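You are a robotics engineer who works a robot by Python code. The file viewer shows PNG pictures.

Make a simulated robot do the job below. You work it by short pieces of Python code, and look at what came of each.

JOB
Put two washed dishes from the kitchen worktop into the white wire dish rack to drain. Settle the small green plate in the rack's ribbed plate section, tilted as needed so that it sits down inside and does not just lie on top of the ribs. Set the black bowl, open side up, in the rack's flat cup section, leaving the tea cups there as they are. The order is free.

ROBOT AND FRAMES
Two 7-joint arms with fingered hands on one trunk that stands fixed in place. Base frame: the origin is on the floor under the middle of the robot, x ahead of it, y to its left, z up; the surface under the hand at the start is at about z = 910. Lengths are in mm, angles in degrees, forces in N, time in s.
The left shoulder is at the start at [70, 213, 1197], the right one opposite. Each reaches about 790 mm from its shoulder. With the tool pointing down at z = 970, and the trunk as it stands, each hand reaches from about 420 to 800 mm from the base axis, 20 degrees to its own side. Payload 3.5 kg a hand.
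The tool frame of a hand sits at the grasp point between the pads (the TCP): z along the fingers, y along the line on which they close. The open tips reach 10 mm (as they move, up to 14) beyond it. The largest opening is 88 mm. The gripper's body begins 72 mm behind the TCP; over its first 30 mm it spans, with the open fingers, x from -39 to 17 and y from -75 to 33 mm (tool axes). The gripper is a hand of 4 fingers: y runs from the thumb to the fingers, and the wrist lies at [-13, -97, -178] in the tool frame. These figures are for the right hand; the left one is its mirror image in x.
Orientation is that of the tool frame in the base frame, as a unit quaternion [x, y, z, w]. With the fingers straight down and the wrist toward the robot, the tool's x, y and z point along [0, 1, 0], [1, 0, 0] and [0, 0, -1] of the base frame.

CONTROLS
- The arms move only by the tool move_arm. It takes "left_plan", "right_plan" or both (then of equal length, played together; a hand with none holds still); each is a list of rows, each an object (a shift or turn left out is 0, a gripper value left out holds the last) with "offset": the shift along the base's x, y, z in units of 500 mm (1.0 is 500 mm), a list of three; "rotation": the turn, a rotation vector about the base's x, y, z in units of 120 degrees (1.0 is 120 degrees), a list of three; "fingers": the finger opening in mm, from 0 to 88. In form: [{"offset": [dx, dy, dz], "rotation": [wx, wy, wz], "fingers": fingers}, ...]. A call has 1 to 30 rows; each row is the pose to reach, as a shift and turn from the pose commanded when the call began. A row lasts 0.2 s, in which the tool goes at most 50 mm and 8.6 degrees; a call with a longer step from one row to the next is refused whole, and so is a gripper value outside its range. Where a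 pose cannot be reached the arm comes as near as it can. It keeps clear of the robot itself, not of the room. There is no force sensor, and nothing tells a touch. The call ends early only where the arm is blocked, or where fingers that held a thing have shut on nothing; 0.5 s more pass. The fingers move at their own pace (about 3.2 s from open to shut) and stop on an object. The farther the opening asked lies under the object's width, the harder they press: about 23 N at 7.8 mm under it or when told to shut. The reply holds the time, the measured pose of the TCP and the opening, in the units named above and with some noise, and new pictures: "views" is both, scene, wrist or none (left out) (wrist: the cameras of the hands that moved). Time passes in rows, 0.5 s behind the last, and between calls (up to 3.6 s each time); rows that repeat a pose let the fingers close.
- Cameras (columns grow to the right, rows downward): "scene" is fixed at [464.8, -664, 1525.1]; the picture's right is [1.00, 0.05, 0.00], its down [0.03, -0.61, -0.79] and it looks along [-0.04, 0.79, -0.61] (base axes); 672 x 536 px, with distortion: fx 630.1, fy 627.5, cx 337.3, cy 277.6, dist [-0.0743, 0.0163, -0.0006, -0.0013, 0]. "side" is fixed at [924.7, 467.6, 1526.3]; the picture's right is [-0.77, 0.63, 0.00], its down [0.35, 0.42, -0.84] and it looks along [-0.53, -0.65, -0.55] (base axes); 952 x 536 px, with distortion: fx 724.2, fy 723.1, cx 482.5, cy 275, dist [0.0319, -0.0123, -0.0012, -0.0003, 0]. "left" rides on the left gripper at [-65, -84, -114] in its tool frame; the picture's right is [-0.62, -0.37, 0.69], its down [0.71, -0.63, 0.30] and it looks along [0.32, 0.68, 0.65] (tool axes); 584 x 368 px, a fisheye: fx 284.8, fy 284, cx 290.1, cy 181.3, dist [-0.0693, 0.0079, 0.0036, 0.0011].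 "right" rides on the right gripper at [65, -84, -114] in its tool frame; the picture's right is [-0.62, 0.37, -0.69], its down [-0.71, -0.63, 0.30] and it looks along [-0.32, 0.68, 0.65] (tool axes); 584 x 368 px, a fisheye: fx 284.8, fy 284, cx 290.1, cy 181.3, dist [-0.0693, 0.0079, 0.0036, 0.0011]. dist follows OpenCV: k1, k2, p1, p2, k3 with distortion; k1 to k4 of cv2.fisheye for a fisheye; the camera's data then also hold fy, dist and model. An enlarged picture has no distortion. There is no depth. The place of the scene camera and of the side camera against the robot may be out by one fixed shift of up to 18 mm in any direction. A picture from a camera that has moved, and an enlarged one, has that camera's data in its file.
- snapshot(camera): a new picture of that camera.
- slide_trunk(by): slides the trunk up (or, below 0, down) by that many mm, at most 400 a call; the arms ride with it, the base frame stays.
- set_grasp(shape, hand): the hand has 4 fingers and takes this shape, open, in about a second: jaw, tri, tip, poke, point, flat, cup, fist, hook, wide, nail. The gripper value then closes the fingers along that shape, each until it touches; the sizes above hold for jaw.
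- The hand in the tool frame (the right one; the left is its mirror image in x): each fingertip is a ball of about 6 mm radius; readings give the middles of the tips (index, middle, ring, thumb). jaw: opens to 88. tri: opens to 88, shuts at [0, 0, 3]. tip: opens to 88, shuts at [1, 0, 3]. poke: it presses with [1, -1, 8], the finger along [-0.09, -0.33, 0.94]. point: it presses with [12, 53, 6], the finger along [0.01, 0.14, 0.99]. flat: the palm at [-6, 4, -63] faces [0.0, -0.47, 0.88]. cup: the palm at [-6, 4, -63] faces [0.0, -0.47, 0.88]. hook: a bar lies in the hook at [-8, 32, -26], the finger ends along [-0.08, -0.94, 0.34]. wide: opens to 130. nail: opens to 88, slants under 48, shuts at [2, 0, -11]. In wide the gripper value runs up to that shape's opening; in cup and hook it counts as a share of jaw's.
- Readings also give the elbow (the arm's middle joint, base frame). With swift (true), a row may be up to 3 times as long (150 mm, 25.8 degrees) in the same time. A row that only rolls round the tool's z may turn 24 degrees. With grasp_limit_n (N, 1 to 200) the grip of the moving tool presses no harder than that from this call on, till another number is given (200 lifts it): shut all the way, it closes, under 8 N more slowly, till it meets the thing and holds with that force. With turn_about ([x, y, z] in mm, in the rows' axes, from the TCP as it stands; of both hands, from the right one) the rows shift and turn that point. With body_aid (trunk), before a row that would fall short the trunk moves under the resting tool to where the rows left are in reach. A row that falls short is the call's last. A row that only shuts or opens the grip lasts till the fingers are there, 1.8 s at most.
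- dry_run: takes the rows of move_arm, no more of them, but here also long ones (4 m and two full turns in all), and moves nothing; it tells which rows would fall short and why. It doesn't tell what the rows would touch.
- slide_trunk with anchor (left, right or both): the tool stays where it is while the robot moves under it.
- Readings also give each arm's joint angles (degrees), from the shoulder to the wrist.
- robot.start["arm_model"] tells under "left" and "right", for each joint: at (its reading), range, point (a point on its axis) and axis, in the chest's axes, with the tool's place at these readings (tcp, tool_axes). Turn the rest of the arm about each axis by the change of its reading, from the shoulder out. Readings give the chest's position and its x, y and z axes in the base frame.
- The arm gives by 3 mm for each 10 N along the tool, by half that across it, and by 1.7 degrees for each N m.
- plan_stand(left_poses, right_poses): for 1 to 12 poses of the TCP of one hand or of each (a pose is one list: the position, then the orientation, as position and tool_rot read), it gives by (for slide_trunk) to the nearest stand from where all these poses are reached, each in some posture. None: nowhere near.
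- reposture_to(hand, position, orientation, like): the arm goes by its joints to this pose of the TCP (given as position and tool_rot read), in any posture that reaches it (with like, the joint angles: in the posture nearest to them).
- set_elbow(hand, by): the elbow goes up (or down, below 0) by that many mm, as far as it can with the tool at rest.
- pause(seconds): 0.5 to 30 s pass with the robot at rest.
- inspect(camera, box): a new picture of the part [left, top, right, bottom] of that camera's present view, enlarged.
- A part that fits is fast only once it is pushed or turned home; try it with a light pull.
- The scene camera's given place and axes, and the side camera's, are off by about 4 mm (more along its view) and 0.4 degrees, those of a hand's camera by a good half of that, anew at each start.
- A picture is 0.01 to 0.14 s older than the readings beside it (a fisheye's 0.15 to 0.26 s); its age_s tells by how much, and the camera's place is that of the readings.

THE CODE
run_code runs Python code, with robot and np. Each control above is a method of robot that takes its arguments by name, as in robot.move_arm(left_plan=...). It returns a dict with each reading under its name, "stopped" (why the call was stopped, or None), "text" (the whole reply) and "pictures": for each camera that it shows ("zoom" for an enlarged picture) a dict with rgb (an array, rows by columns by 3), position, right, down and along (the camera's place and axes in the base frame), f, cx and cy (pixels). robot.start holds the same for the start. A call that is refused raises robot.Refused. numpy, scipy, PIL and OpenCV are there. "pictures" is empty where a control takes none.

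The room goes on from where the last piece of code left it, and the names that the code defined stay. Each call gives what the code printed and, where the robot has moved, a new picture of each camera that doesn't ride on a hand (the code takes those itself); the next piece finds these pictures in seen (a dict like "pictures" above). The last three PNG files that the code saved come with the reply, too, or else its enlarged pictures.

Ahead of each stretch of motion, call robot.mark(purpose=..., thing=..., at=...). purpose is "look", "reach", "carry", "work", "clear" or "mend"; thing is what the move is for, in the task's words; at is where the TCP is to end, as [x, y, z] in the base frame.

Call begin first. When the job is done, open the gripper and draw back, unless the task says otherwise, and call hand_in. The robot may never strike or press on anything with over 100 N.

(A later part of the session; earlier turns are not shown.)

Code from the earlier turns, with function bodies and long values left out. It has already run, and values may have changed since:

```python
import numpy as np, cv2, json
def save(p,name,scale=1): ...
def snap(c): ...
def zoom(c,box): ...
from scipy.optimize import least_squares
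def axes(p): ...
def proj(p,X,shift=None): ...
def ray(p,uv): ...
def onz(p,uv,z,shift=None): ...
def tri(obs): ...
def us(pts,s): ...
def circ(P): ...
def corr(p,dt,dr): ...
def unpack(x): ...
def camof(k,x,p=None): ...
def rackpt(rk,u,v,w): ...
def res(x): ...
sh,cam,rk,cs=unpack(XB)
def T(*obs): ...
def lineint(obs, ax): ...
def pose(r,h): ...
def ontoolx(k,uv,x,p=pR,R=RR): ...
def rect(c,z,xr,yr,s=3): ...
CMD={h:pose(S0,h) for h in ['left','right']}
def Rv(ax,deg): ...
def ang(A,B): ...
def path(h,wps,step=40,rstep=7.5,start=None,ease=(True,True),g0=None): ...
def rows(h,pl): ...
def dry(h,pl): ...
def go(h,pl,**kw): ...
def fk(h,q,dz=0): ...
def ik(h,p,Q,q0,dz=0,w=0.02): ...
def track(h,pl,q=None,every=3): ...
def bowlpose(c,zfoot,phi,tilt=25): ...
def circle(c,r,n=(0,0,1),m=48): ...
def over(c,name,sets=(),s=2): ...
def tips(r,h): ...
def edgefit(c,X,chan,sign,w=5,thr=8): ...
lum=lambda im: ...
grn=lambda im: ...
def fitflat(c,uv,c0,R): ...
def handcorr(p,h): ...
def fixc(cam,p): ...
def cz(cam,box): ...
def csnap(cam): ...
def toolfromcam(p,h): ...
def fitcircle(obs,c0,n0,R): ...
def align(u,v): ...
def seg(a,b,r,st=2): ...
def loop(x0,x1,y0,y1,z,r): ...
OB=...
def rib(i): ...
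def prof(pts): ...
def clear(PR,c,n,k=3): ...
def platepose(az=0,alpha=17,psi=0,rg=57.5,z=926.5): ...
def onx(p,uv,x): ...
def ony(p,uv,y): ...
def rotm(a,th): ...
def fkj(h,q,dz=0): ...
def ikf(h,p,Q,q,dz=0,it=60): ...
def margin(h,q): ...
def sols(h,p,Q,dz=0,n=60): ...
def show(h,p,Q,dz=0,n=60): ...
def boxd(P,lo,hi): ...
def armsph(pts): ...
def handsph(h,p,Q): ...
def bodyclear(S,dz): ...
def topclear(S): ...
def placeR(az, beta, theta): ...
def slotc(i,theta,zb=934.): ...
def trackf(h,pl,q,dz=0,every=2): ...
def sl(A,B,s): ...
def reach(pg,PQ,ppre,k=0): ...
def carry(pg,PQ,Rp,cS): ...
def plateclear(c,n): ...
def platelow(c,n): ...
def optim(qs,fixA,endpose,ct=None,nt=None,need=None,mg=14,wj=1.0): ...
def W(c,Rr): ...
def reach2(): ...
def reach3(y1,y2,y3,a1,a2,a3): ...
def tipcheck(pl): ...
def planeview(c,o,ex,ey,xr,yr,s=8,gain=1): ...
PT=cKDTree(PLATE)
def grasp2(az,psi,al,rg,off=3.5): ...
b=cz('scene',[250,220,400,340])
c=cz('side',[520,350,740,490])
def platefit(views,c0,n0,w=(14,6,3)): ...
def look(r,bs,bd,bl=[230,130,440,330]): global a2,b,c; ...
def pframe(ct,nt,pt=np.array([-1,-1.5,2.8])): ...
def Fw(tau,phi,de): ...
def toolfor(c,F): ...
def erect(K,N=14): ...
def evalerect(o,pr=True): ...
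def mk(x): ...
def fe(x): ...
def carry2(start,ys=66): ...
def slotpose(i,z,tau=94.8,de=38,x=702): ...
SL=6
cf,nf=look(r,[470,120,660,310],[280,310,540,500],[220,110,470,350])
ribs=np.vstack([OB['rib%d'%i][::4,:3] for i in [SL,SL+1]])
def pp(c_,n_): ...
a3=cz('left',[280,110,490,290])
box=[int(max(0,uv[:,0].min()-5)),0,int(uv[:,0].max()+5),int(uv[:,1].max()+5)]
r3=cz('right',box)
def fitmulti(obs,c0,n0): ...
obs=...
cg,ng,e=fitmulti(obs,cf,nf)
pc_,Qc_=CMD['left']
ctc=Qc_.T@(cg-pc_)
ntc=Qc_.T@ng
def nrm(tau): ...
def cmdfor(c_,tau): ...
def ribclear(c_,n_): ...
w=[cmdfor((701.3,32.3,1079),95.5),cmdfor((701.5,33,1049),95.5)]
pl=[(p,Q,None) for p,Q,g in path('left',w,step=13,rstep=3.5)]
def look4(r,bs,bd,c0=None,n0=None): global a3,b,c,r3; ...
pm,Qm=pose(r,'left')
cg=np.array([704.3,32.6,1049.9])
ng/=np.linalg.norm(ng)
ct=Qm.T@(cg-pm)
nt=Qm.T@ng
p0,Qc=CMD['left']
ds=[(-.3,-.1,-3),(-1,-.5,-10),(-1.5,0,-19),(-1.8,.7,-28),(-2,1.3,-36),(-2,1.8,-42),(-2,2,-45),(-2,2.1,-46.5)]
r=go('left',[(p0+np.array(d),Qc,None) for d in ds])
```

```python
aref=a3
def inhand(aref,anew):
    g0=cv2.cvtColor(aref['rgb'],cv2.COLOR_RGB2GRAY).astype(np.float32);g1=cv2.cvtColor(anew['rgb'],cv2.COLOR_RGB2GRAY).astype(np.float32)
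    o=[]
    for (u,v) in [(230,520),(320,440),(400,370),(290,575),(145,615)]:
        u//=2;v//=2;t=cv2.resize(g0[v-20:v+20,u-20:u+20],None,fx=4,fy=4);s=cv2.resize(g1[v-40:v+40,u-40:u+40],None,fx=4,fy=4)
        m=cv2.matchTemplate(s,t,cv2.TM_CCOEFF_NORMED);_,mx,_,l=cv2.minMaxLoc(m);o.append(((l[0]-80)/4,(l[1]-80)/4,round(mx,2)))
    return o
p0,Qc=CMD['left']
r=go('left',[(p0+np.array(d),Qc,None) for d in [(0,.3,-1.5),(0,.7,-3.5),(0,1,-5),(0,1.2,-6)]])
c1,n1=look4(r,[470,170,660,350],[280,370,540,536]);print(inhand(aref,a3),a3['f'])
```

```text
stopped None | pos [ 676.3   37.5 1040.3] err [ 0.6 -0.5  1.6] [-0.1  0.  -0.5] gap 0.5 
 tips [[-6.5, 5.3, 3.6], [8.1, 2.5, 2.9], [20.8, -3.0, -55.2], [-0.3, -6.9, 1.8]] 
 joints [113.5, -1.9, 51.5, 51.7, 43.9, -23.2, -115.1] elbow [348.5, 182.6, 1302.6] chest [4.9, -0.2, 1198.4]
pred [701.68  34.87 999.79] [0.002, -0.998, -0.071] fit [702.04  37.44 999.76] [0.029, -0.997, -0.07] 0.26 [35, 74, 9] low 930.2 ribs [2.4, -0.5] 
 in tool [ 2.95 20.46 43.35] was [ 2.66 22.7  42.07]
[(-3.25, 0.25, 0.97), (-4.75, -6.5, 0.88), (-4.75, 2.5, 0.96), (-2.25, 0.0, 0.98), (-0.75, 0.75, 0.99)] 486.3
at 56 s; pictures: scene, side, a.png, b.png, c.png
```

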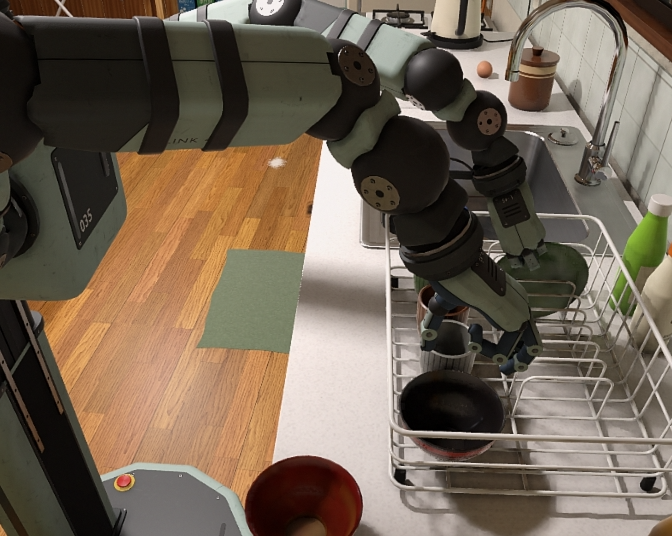

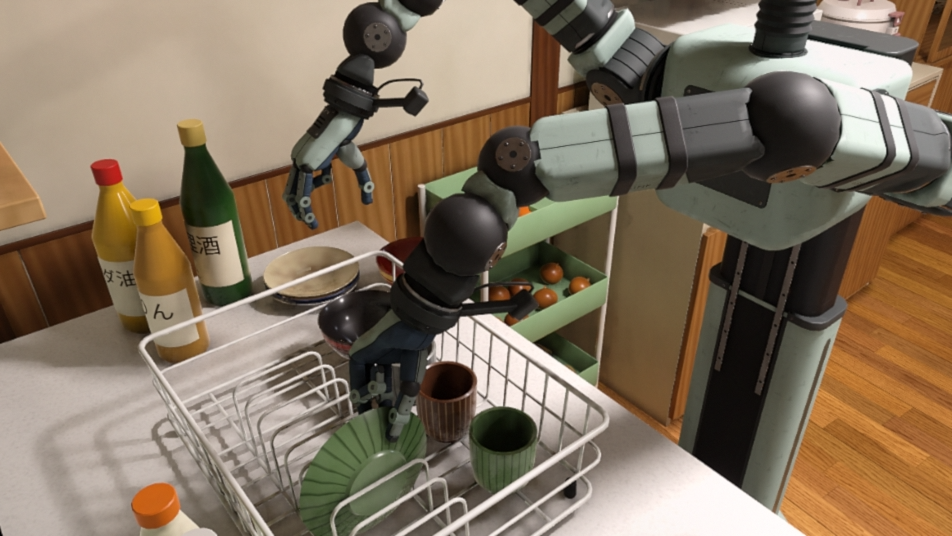

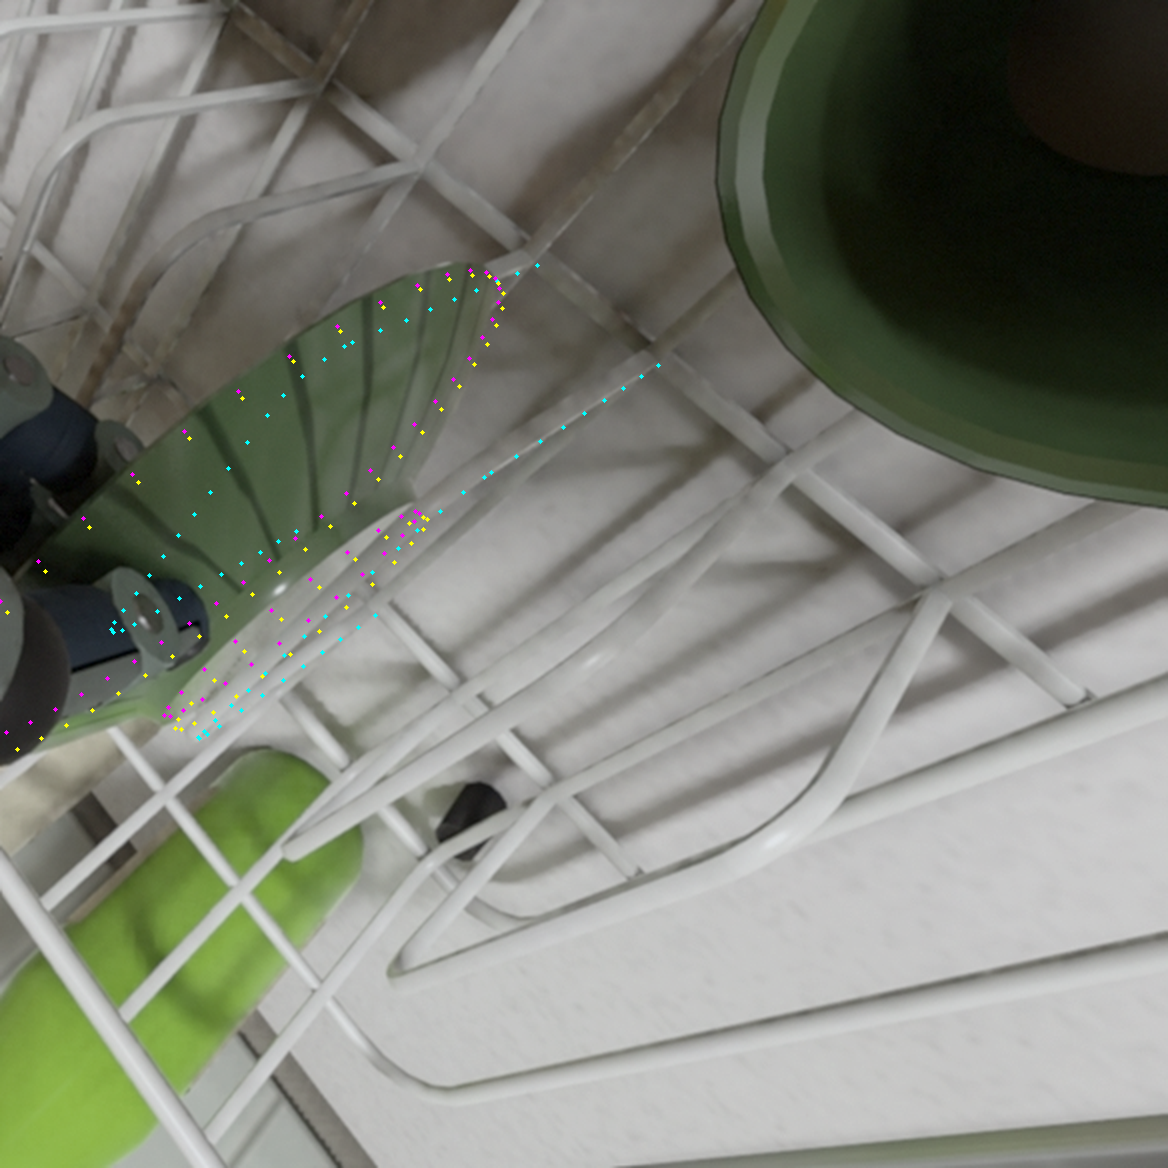

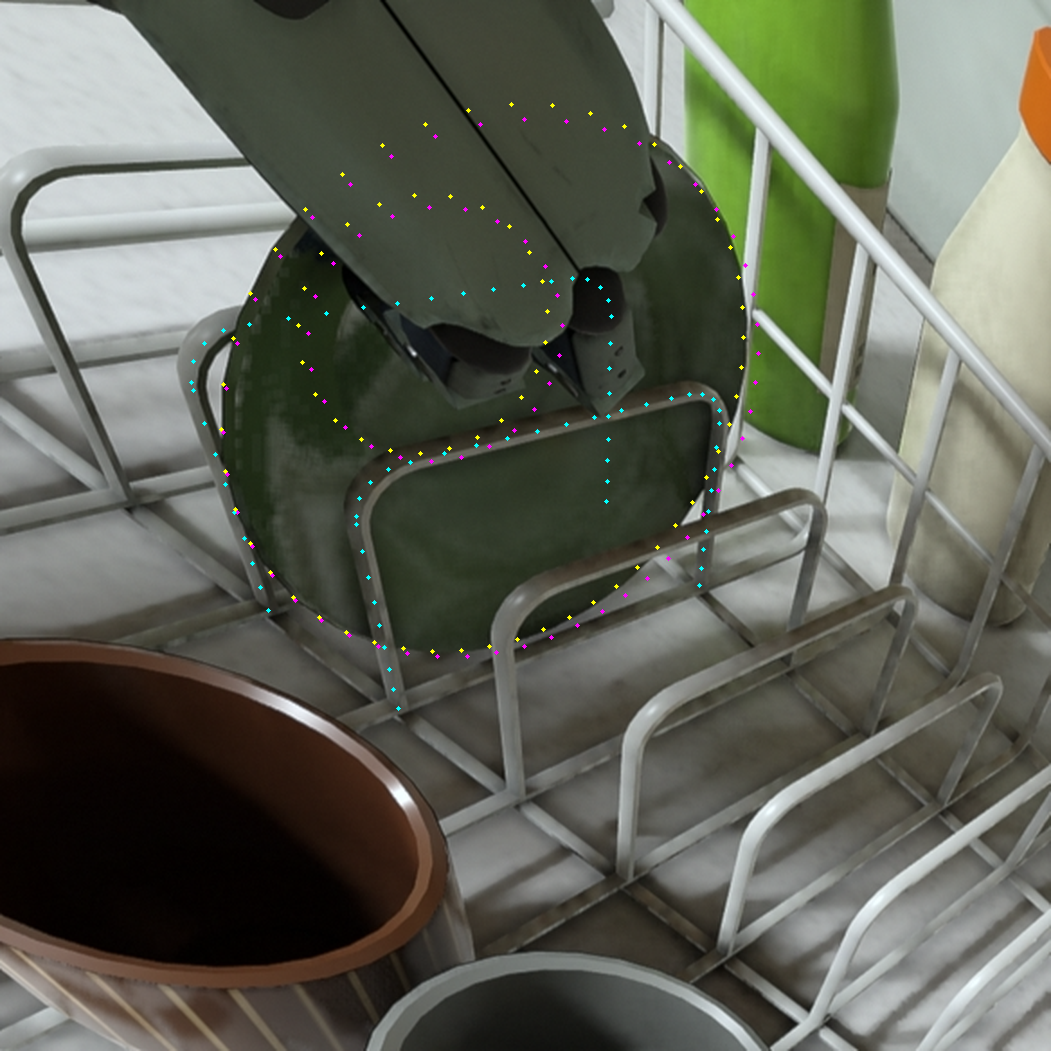

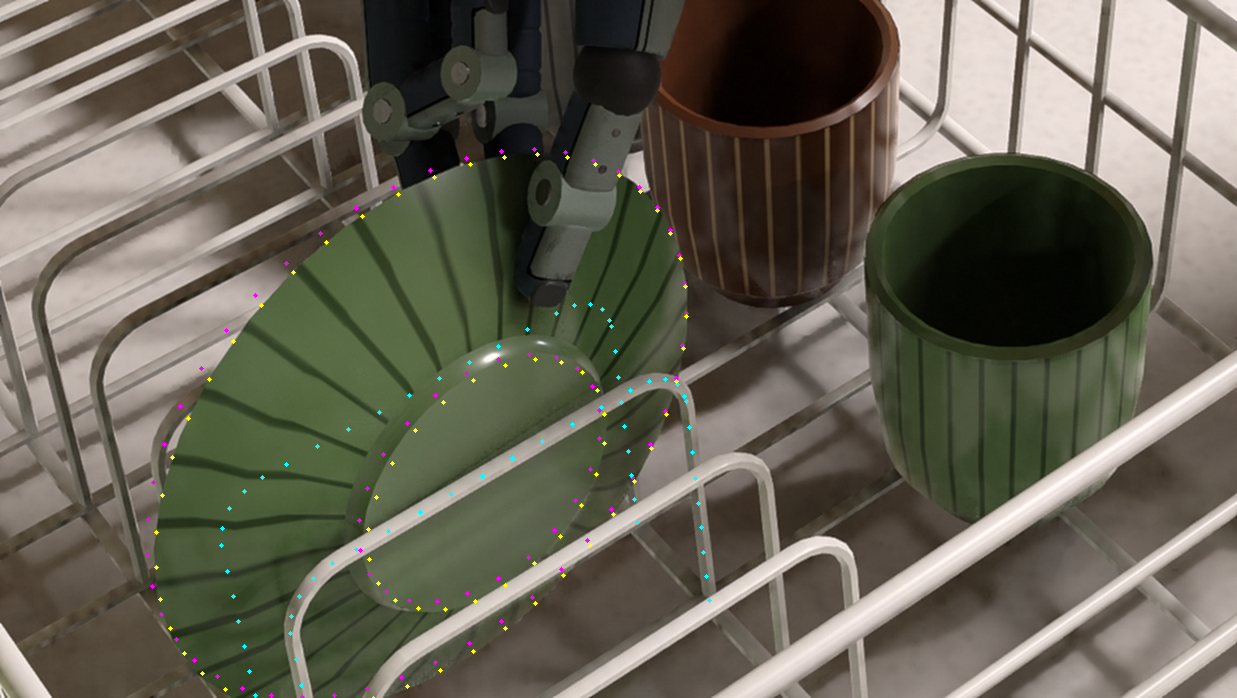

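```python
p0,Qc=CMD['left'];piv=np.array([702,44.5,933.6])
for a_ in [0,2,4,5,6,7,8]: Rr=Rv('x',a_);print(a_,ribclear(piv+Rr@(c1+[0,-.7,0]-piv),Rr@nrm(94)))
pl=[(piv+Rv('x',a_)@(p0+[0,0,dz]-piv),Rv('x',a_)@Qc,None) for a_,dz in [(1,.3),(2.7,.6),(4.3,.7),(5.2,.7)]]
robot.mark(purpose='carry',thing='small green plate',at=pl[-1][0].round(0).tolist())
r=go('left',pl)
c1,n1=look4(r,[470,170,660,350],[280,370,540,536],piv+Rv('x',5.2)@(c1-piv),Rv('x',5.2)@n1);print(inhand(aref,a3))
```

```text
0 [3.1, 1.1]
2 [2.4, 3.6]
4 [1.7, 6.1]
5 [1.3, 7.3]
6 [0.9, 8.5]
7 [0.6, 9.8]
8 [0.2, 11.0]
stopped None | pos [ 675.5   28.7 1040.3] err [-0.2  0.3  1.9] [-0.1  0.1 -0.3] gap 0.6 
 tips [[-6.8, 3.6, 3.6], [8.1, 2.5, 2.9], [20.8, -3.0, -55.2], [0.6, -6.5, 2.2]] 
 joints [112.7, -9.1, 46.8, 44.6, 46.4, -26.9, -115.6] elbow [344.4, 145.3, 1290.7] chest [4.7, -0.5, 1198.4]
pred [702.04  31.47 998.85] [0.029, -0.987, -0.16] fit [702.24  31.33 998.6 ] [-0.006, -0.982, -0.188] 0.29 [34, 90, 14] low 930.1 ribs [2.8, 7.0] 
 in tool [ 3.32 22.19 44.25] was [ 2.66 22.7  42.07]
[(-2.25, 3.75, 0.94), (-0.5, 6.75, 0.85), (0.25, 5.75, 0.85), (-0.5, 1.5, 0.91), (-1.25, 2.25, 0.98)]
at 57 s; pictures: scene, side, a.png, b.png, c.png
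```

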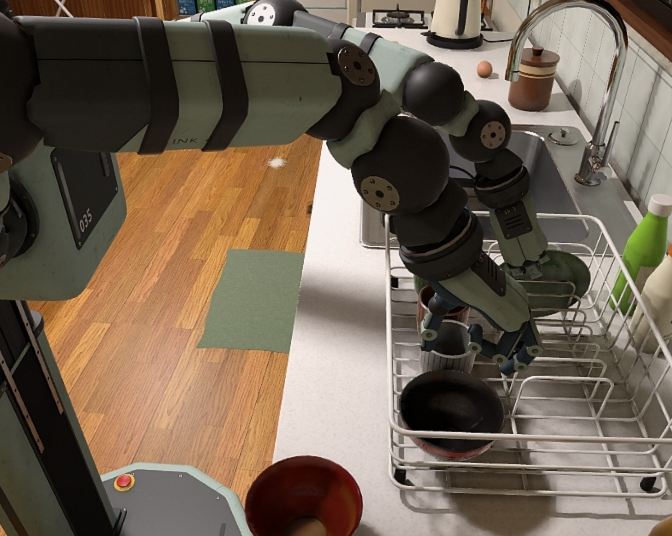

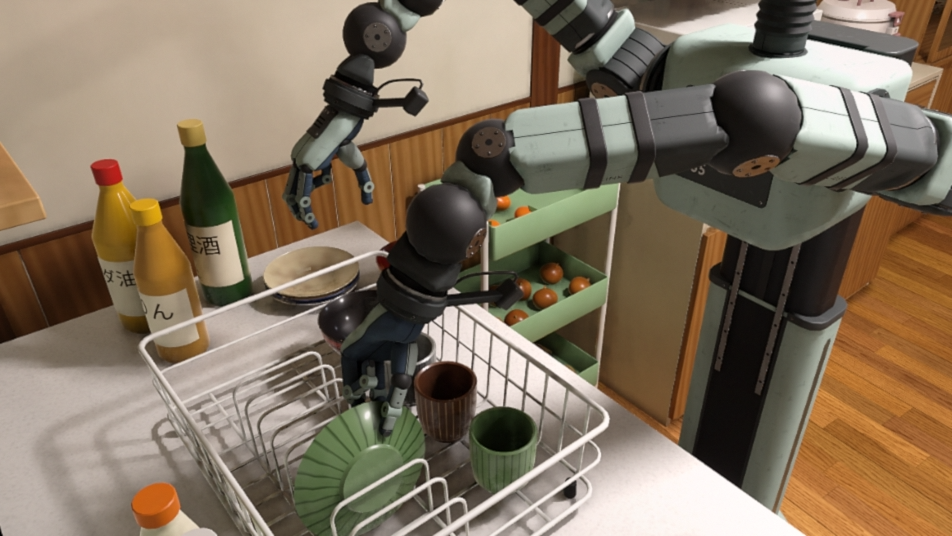

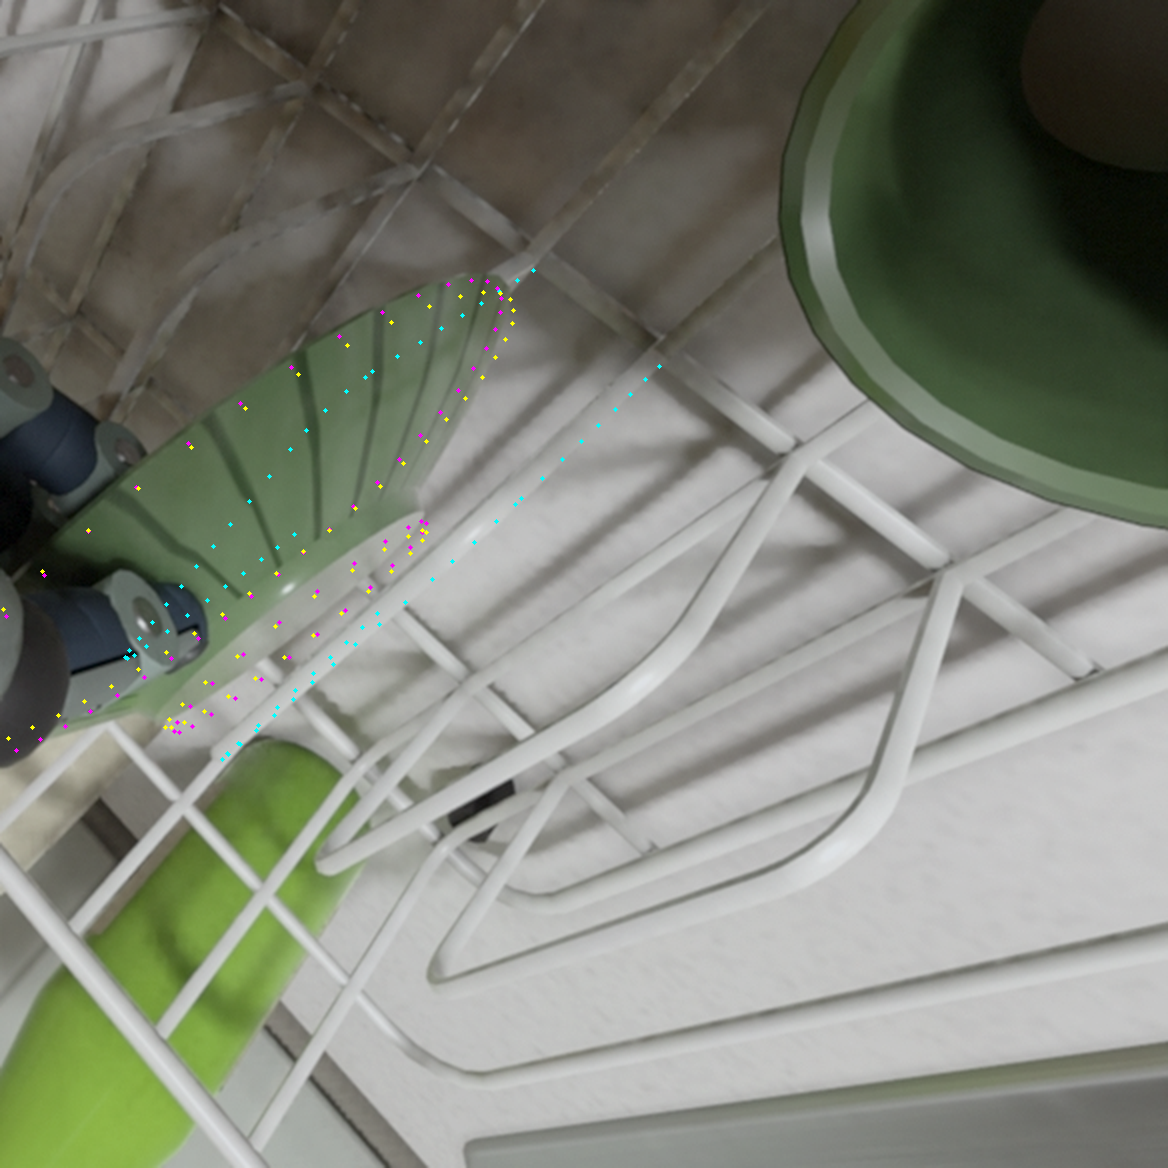

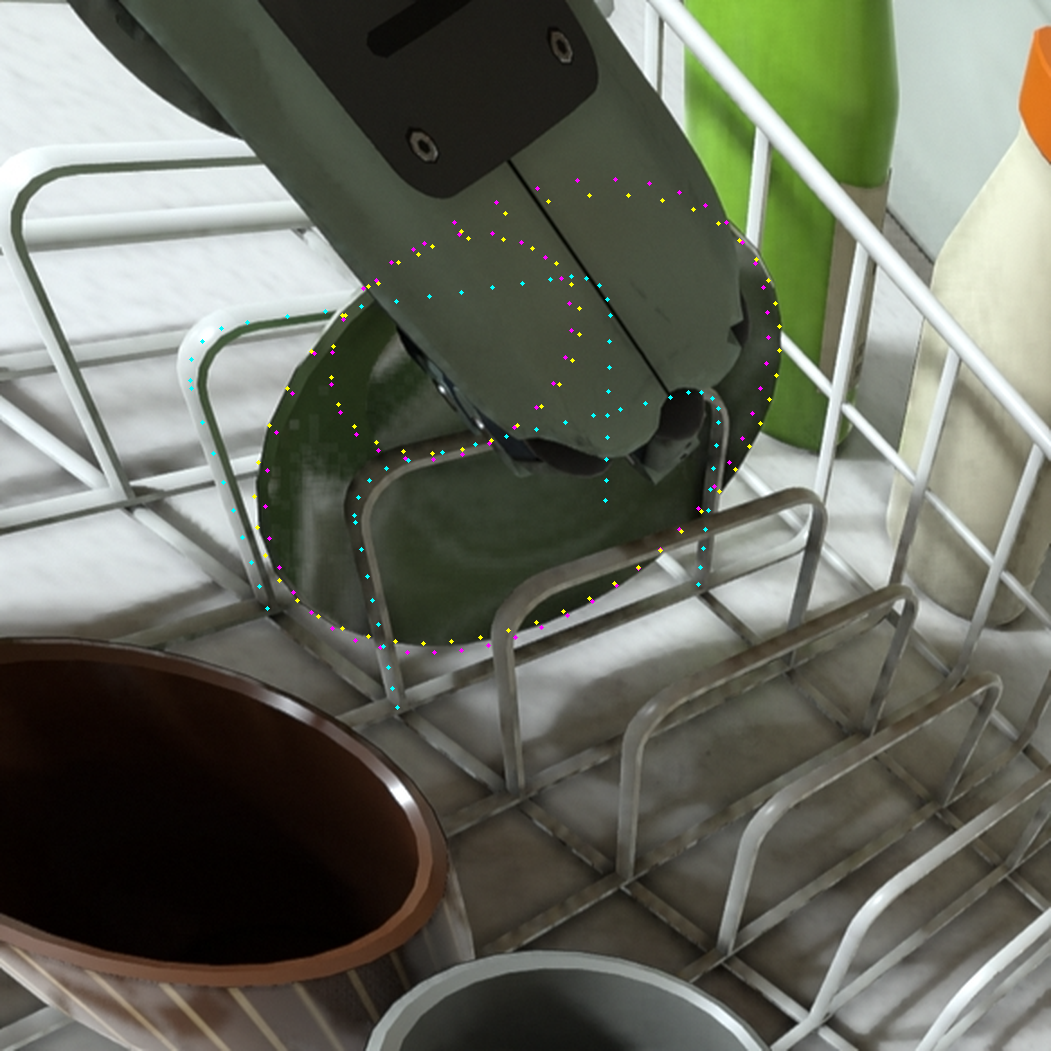

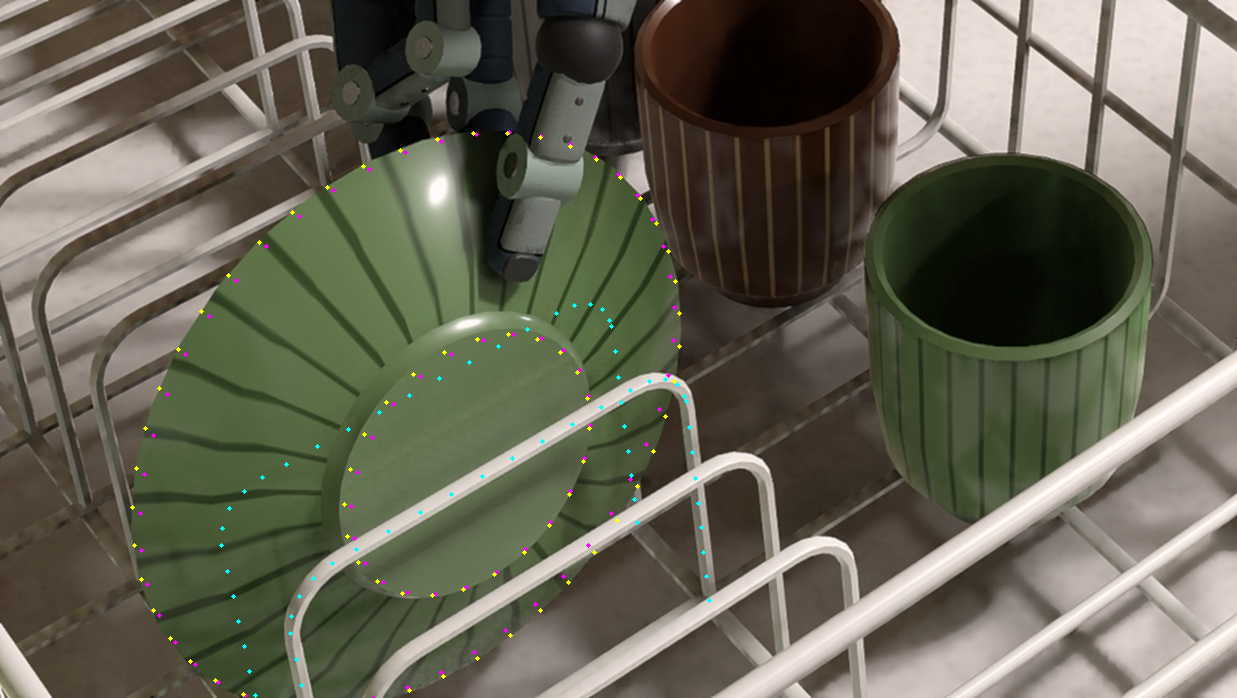

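```python
p0,Qc=CMD['left']
robot.mark(purpose='clear',thing='small green plate',at=[560,120,1170])
r=go('left',[(p0,Qc,26)])
c1,n1=look4(r,[470,170,660,350],[280,370,540,536],c1,n1)
V=tips(r,'left')-c1;h=V@n1;rh=np.c_[np.sqrt((V**2).sum(1)-h*h),h];print(rh,PT.query(rh)[0]-6.5)
```

```text
stopped None | pos [ 675.8   28.9 1040. ] err [0.1 0.5 1.6] [-0.2  0.  -0.3] gap 27.5 
 tips [[-7.4, 18.1, 2.9], [7.8, 19.1, 3.4], [20.9, -6.5, -46.3], [0.3, -20.5, 2.5]] 
 joints [112.7, -9.0, 46.9, 44.7, 46.3, -26.7, -115.5] elbow [344.4, 145.3, 1290.7] chest [4.9, -0.5, 1198.4]
pred [702.24  31.33 998.6 ] [-0.006, -0.982, -0.188] fit [702.83  31.29 998.36] [-0.007, -0.982, -0.19] 0.29 [32, 93, 10] low 929.9 ribs [2.8, 7.0] 
 in tool [ 3.49 22.37 44.25] was [ 2.66 22.7  42.07]
[[ 41.55  10.96]
 [ 39.73  10.9 ]
 [ 96.56   3.51]
 [ 54.25 -25.45]] [13.47 14.11 20.58  8.41]
at 59 s; pictures: scene, side, a.png, b.png, c.png
```

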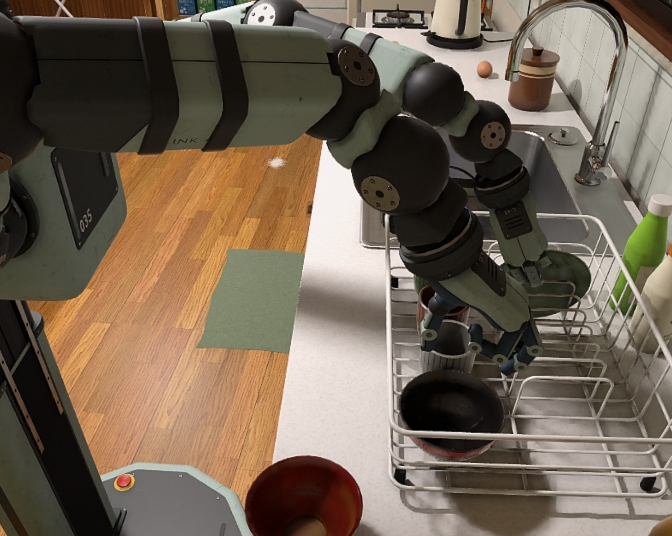

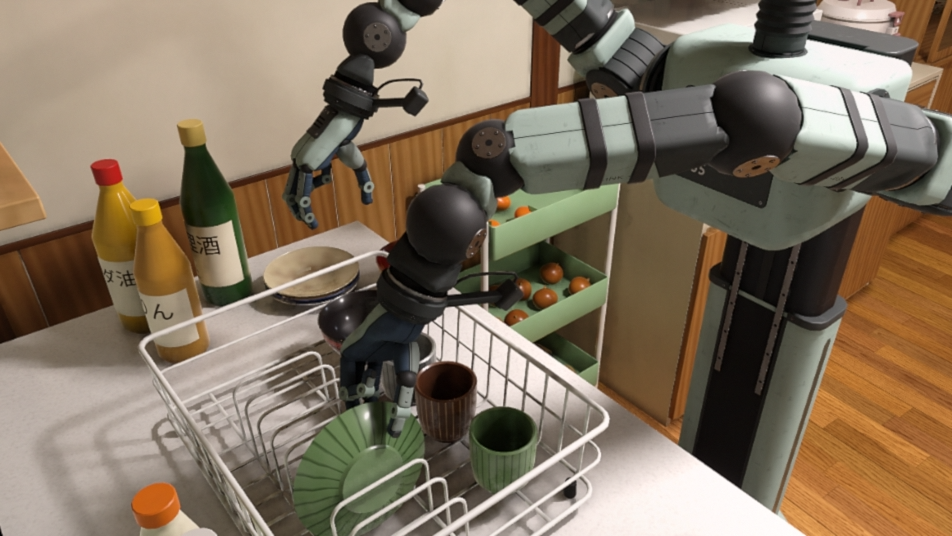

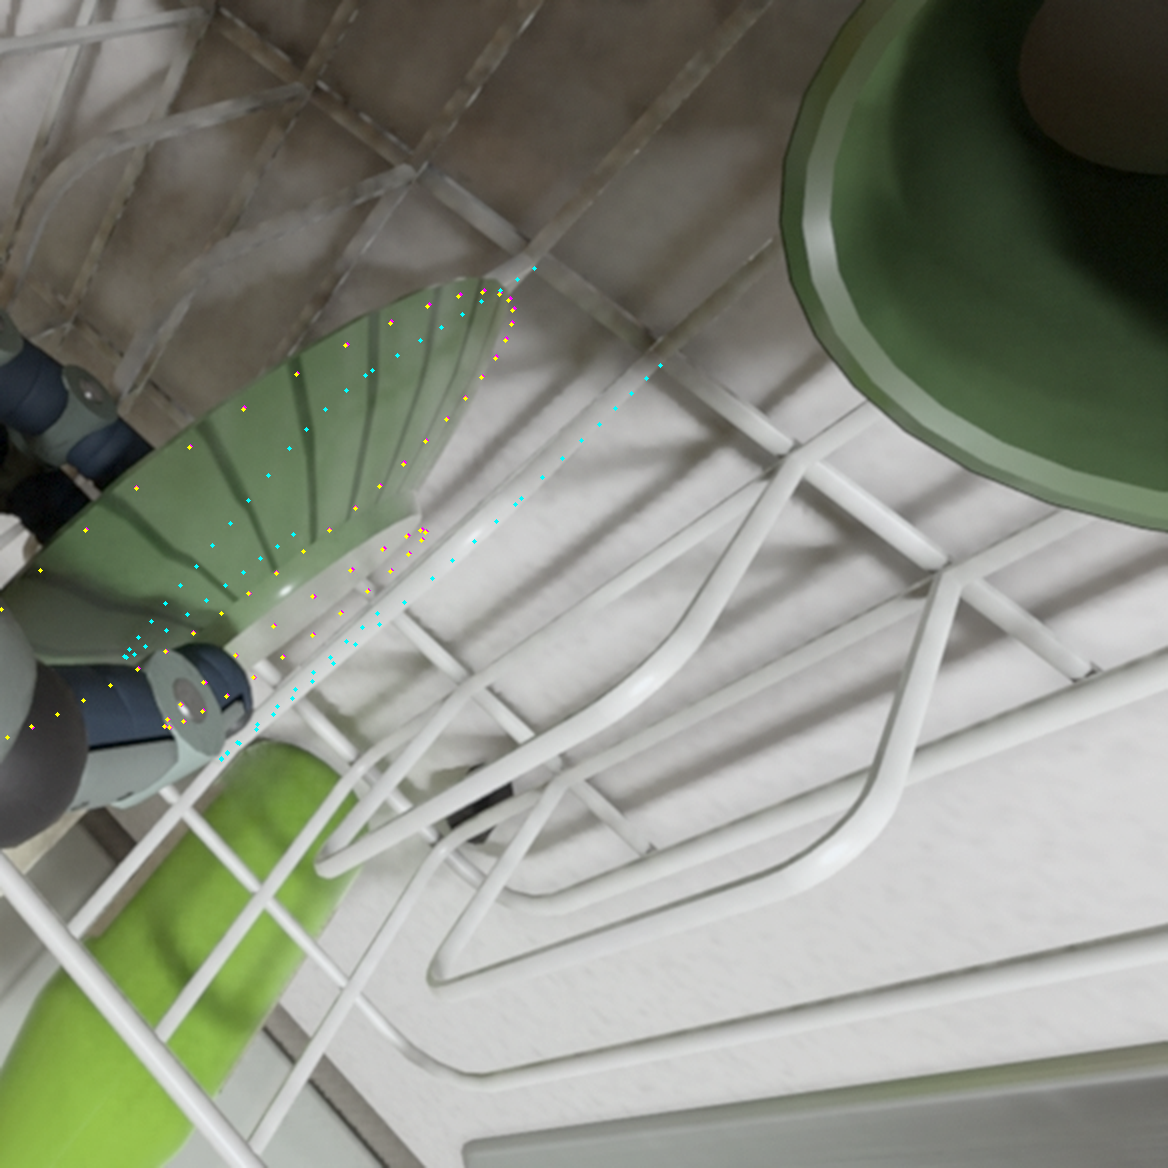

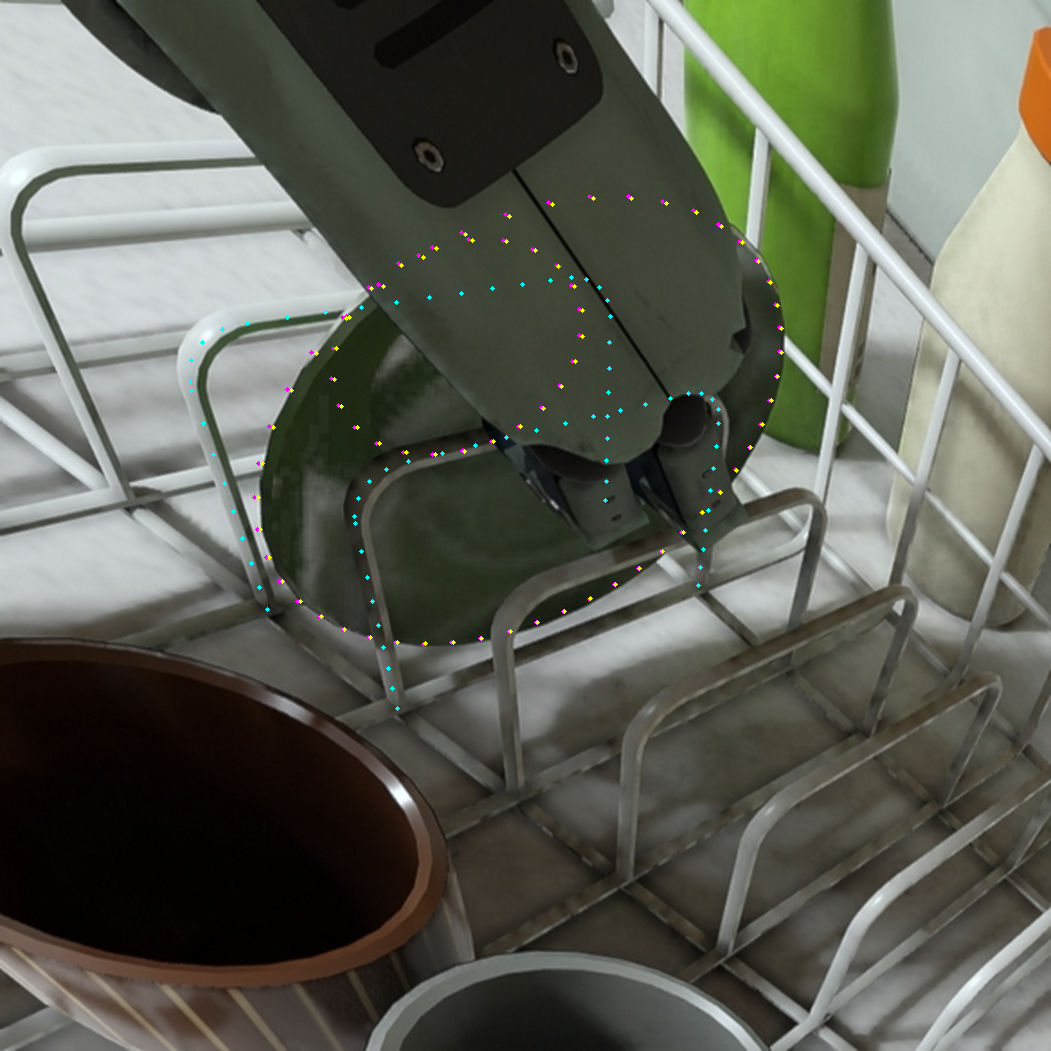

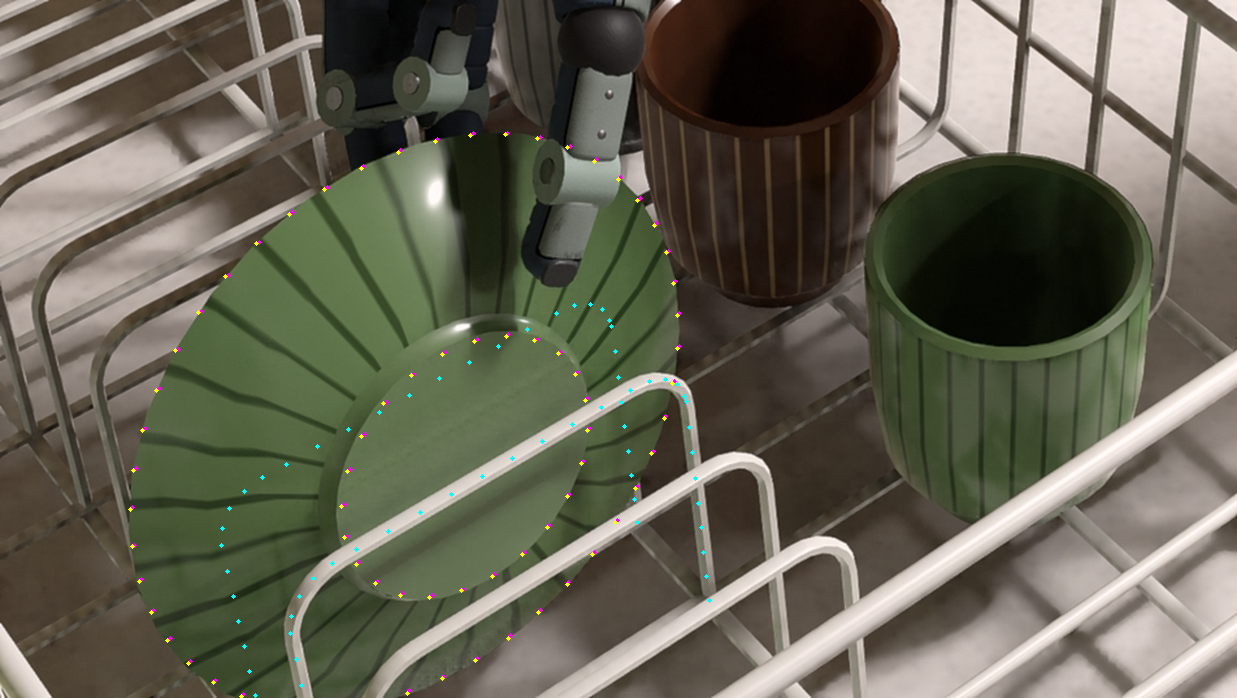

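```python
p0,Qc=CMD['left'];Qe=Rv('z',15)@Rv('x',-22)@Qc;pe=np.array([565,85,1150.])
pl=path('left',[(p0-45*Qc[:,2],Qc,32),(np.array([615,25,1118.]),sl(Qc,Qe,.35),60),(pe,Qe,88)],step=32,rstep=6)
for p,Q,g in pl:
    V=p+np.array(r['left_fingertips'])@Q.T-c1;h=V@n1;print(p.round(0),(PT.query(np.c_[np.sqrt((V**2).sum(1)-h*h),h])[0]-6.5).round(0))
trackf('left',pl,np.array(r['left_joint angles']),every=3)
t=dry('left',pl)['text']
if t.startswith('every row'):
    robot.mark(purpose='clear',thing='small green plate',at=pe.tolist())
    r=go('left',pl)
    b=cz('scene',[370,195,672,500]);c=cz('side',[260,270,600,536]);r3=cz('right',box)
    c2,n2,e,k=platefit([cz('scene',[470,170,660,350]),cz('side',[280,370,540,536]),r3],c1,n1);print(c2,n2.round(3).tolist(),e,k,platelow(c2,n2))
    sets=[circle(c1,69.7,n1),np.vstack([circle(cs[j,:3],33.9,m=24) for j in range(3)]),circle((565,-188.5,993.6),58.4)]
    over(b,'b.png',sets,1.7);over(c,'c.png',sets,1.4);over(r3,'a.png',[],1.5)
```

```text
[ 672.   21. 1046.] [17. 17. 30.  6.]
[ 663.    9. 1062.] [20. 20. 51.  9.]
[ 645.    8. 1087.] [31. 29. 79. 38.]
[ 625.   19. 1109.] [ 53.  50. 105.  68.]
[ 604.   33. 1127.] [ 77.  74. 130.  97.]
[ 586.   53. 1140.] [100.  97. 153. 124.]
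[ 574.   70. 1146.] [116. 114. 169. 142.]
[ 568.   80. 1149.] [125. 123. 178. 152.]
[ 565.   85. 1150.] [129. 127. 182. 156.]
0 [ 672.   21. 1046.] [ 112.  -12.   46.   41.   47.  -29. -115.] m 11 e 0.0 elb [ 341.  133. 1288.] wr [ 585.   15. 1229.] body 159 top 130 rack 32
3 [ 625.   19. 1109.] [ 124.   -0.   59.   63.   53.  -21. -107.] m 23 e 0.0 elb [ 324.  185. 1348.] wr [ 536.   24. 1291.] body 172 top 197 rack 101
6 [ 574.   70. 1146.] [129.  22.  69.  90.  55.  -9. -92.] m 29 e 0.0 elb [ 296.  299. 1369.] wr [ 477.  102. 1321.] body 218 top 244 rack 139
8 [ 565.   85. 1150.] [130.  27.  69.  95.  54.  -7. -89.] m 30 e 0.0 elb [ 287.  324. 1366.] wr [ 465.  124. 1322.] body 228 top 249 rack 140
every row is in reach
left fingertips at the last pose, as now bent (base frame): [[568.0, 67.0, 1143.0], [580.0, 72.0, 1149.0], [562.0, 84.0, 1202.0], [557.0, 103.0, 1151.0]]
stopped None | pos [ 565.6   84.8 1150.6] err [ 0.6 -0.2  0.6] [0.1 0.1 0.1] gap 80.6 
 tips [[-8.0, 48.6, 2.5], [7.0, 49.9, 3.1], [21.2, -5.8, -46.0], [0.0, -50.4, 0.8]] 
 joints [131.7, 27.2, 67.8, 96.4, 53.2, -8.2, -87.4] elbow [280.8, 324.0, 1373.3] chest [4.0, 0.4, 1197.0]
[702.7   31.17 998.43] [-0.005, -0.983, -0.186] 0.28098882606588177 [51, 88, 39] 929.9443037889303
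at 65 s; pictures: scene, side, b.png, c.png, a.png
```

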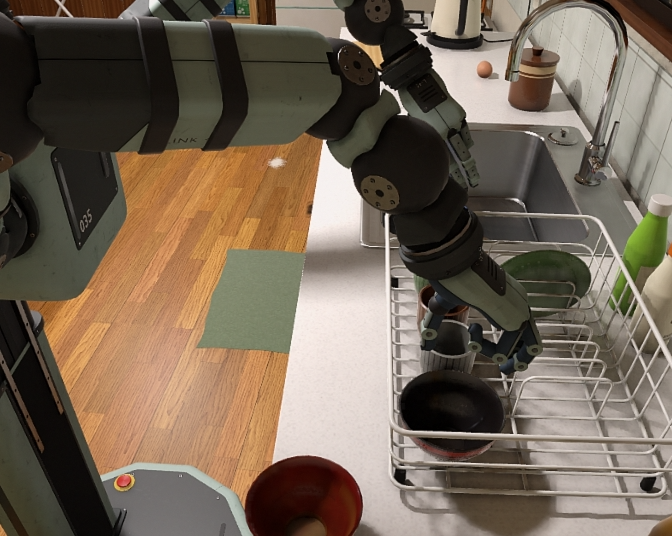

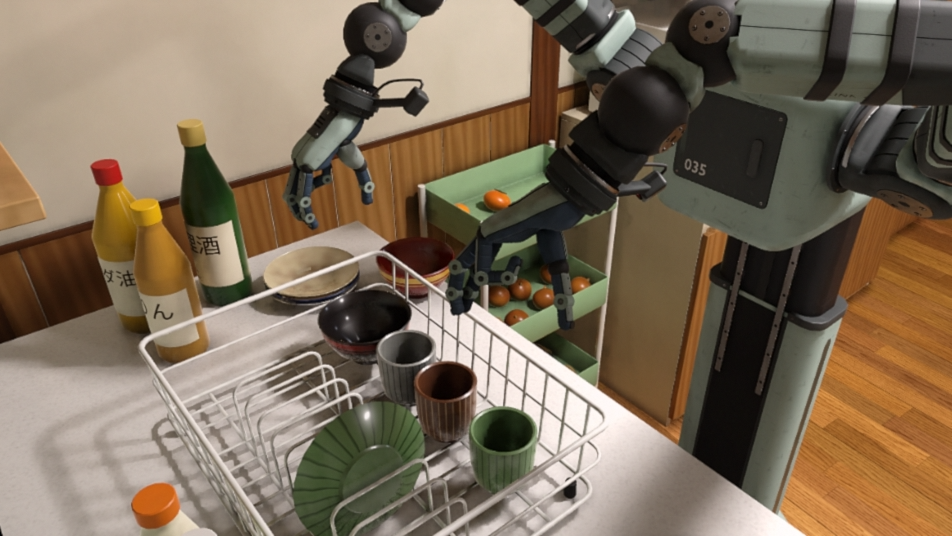

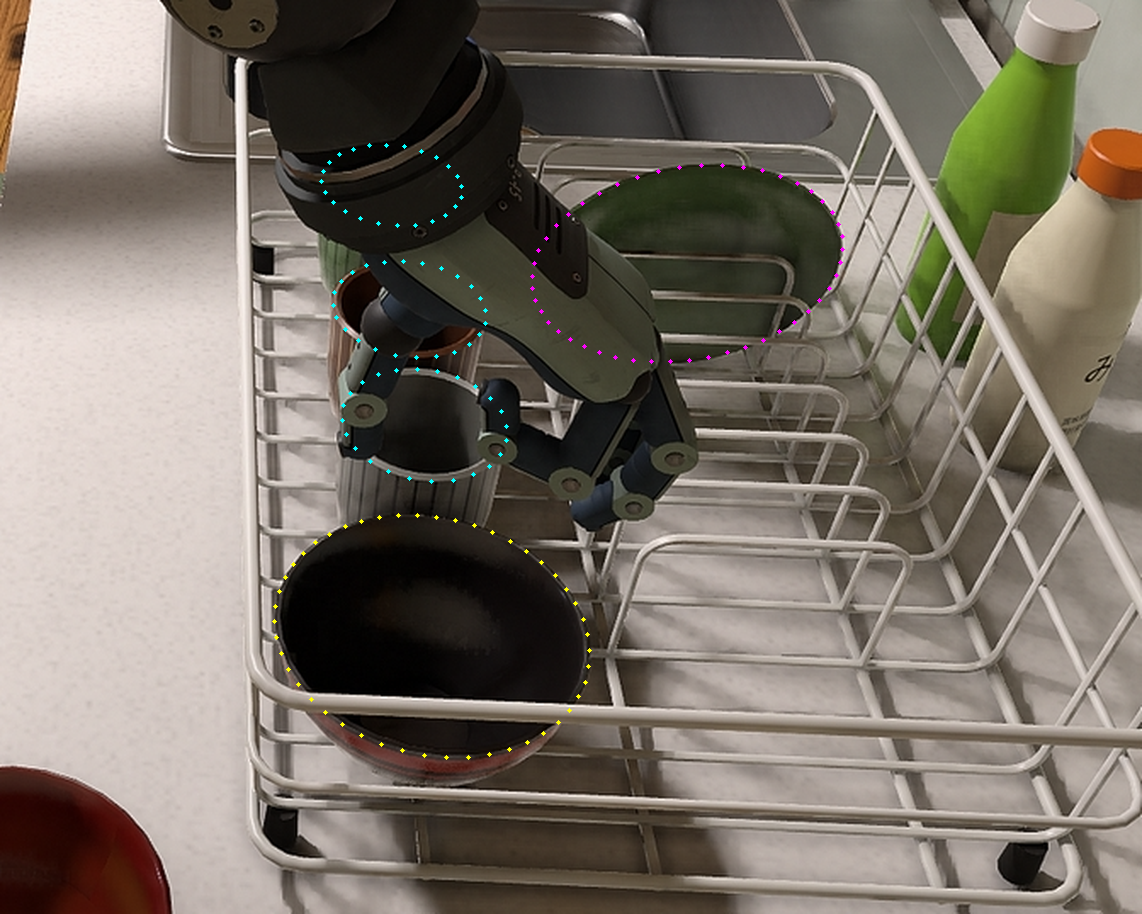

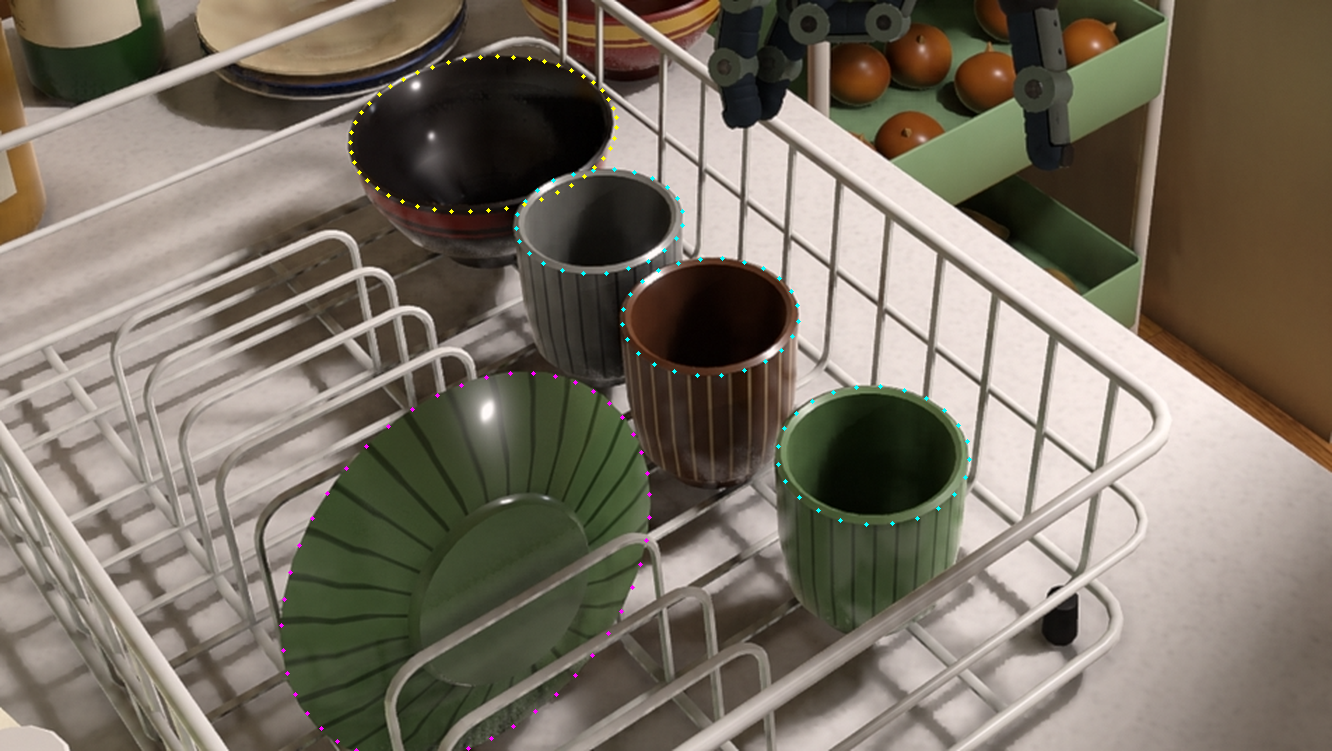

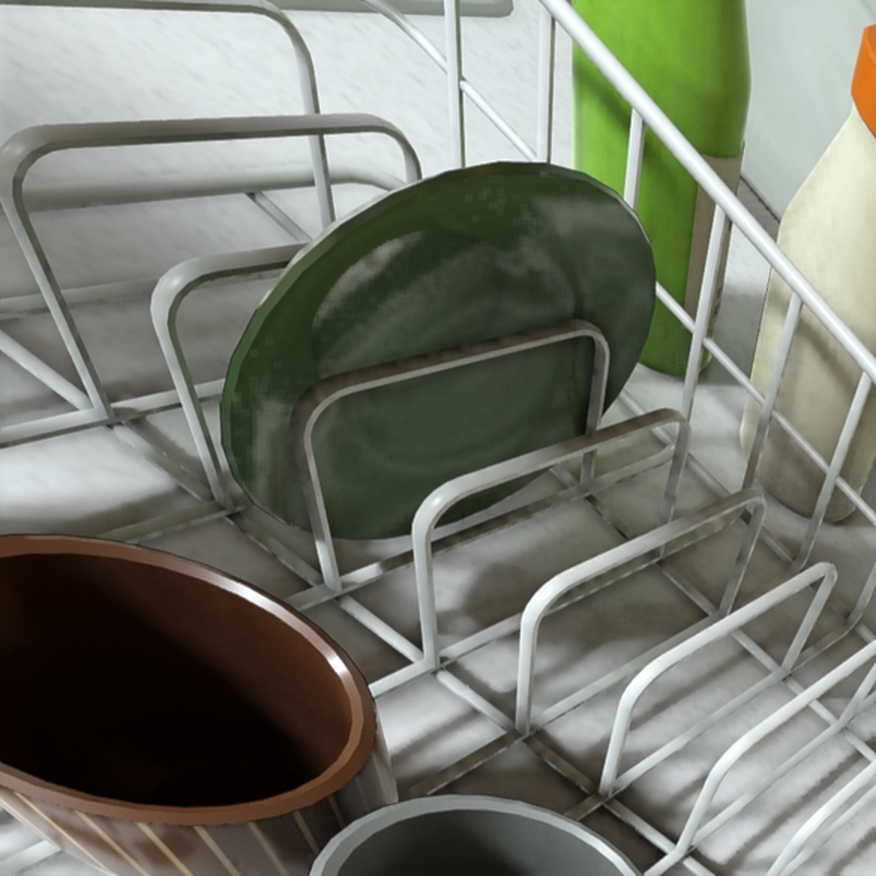

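Request:
hand_in()

```text
Handed in.
```

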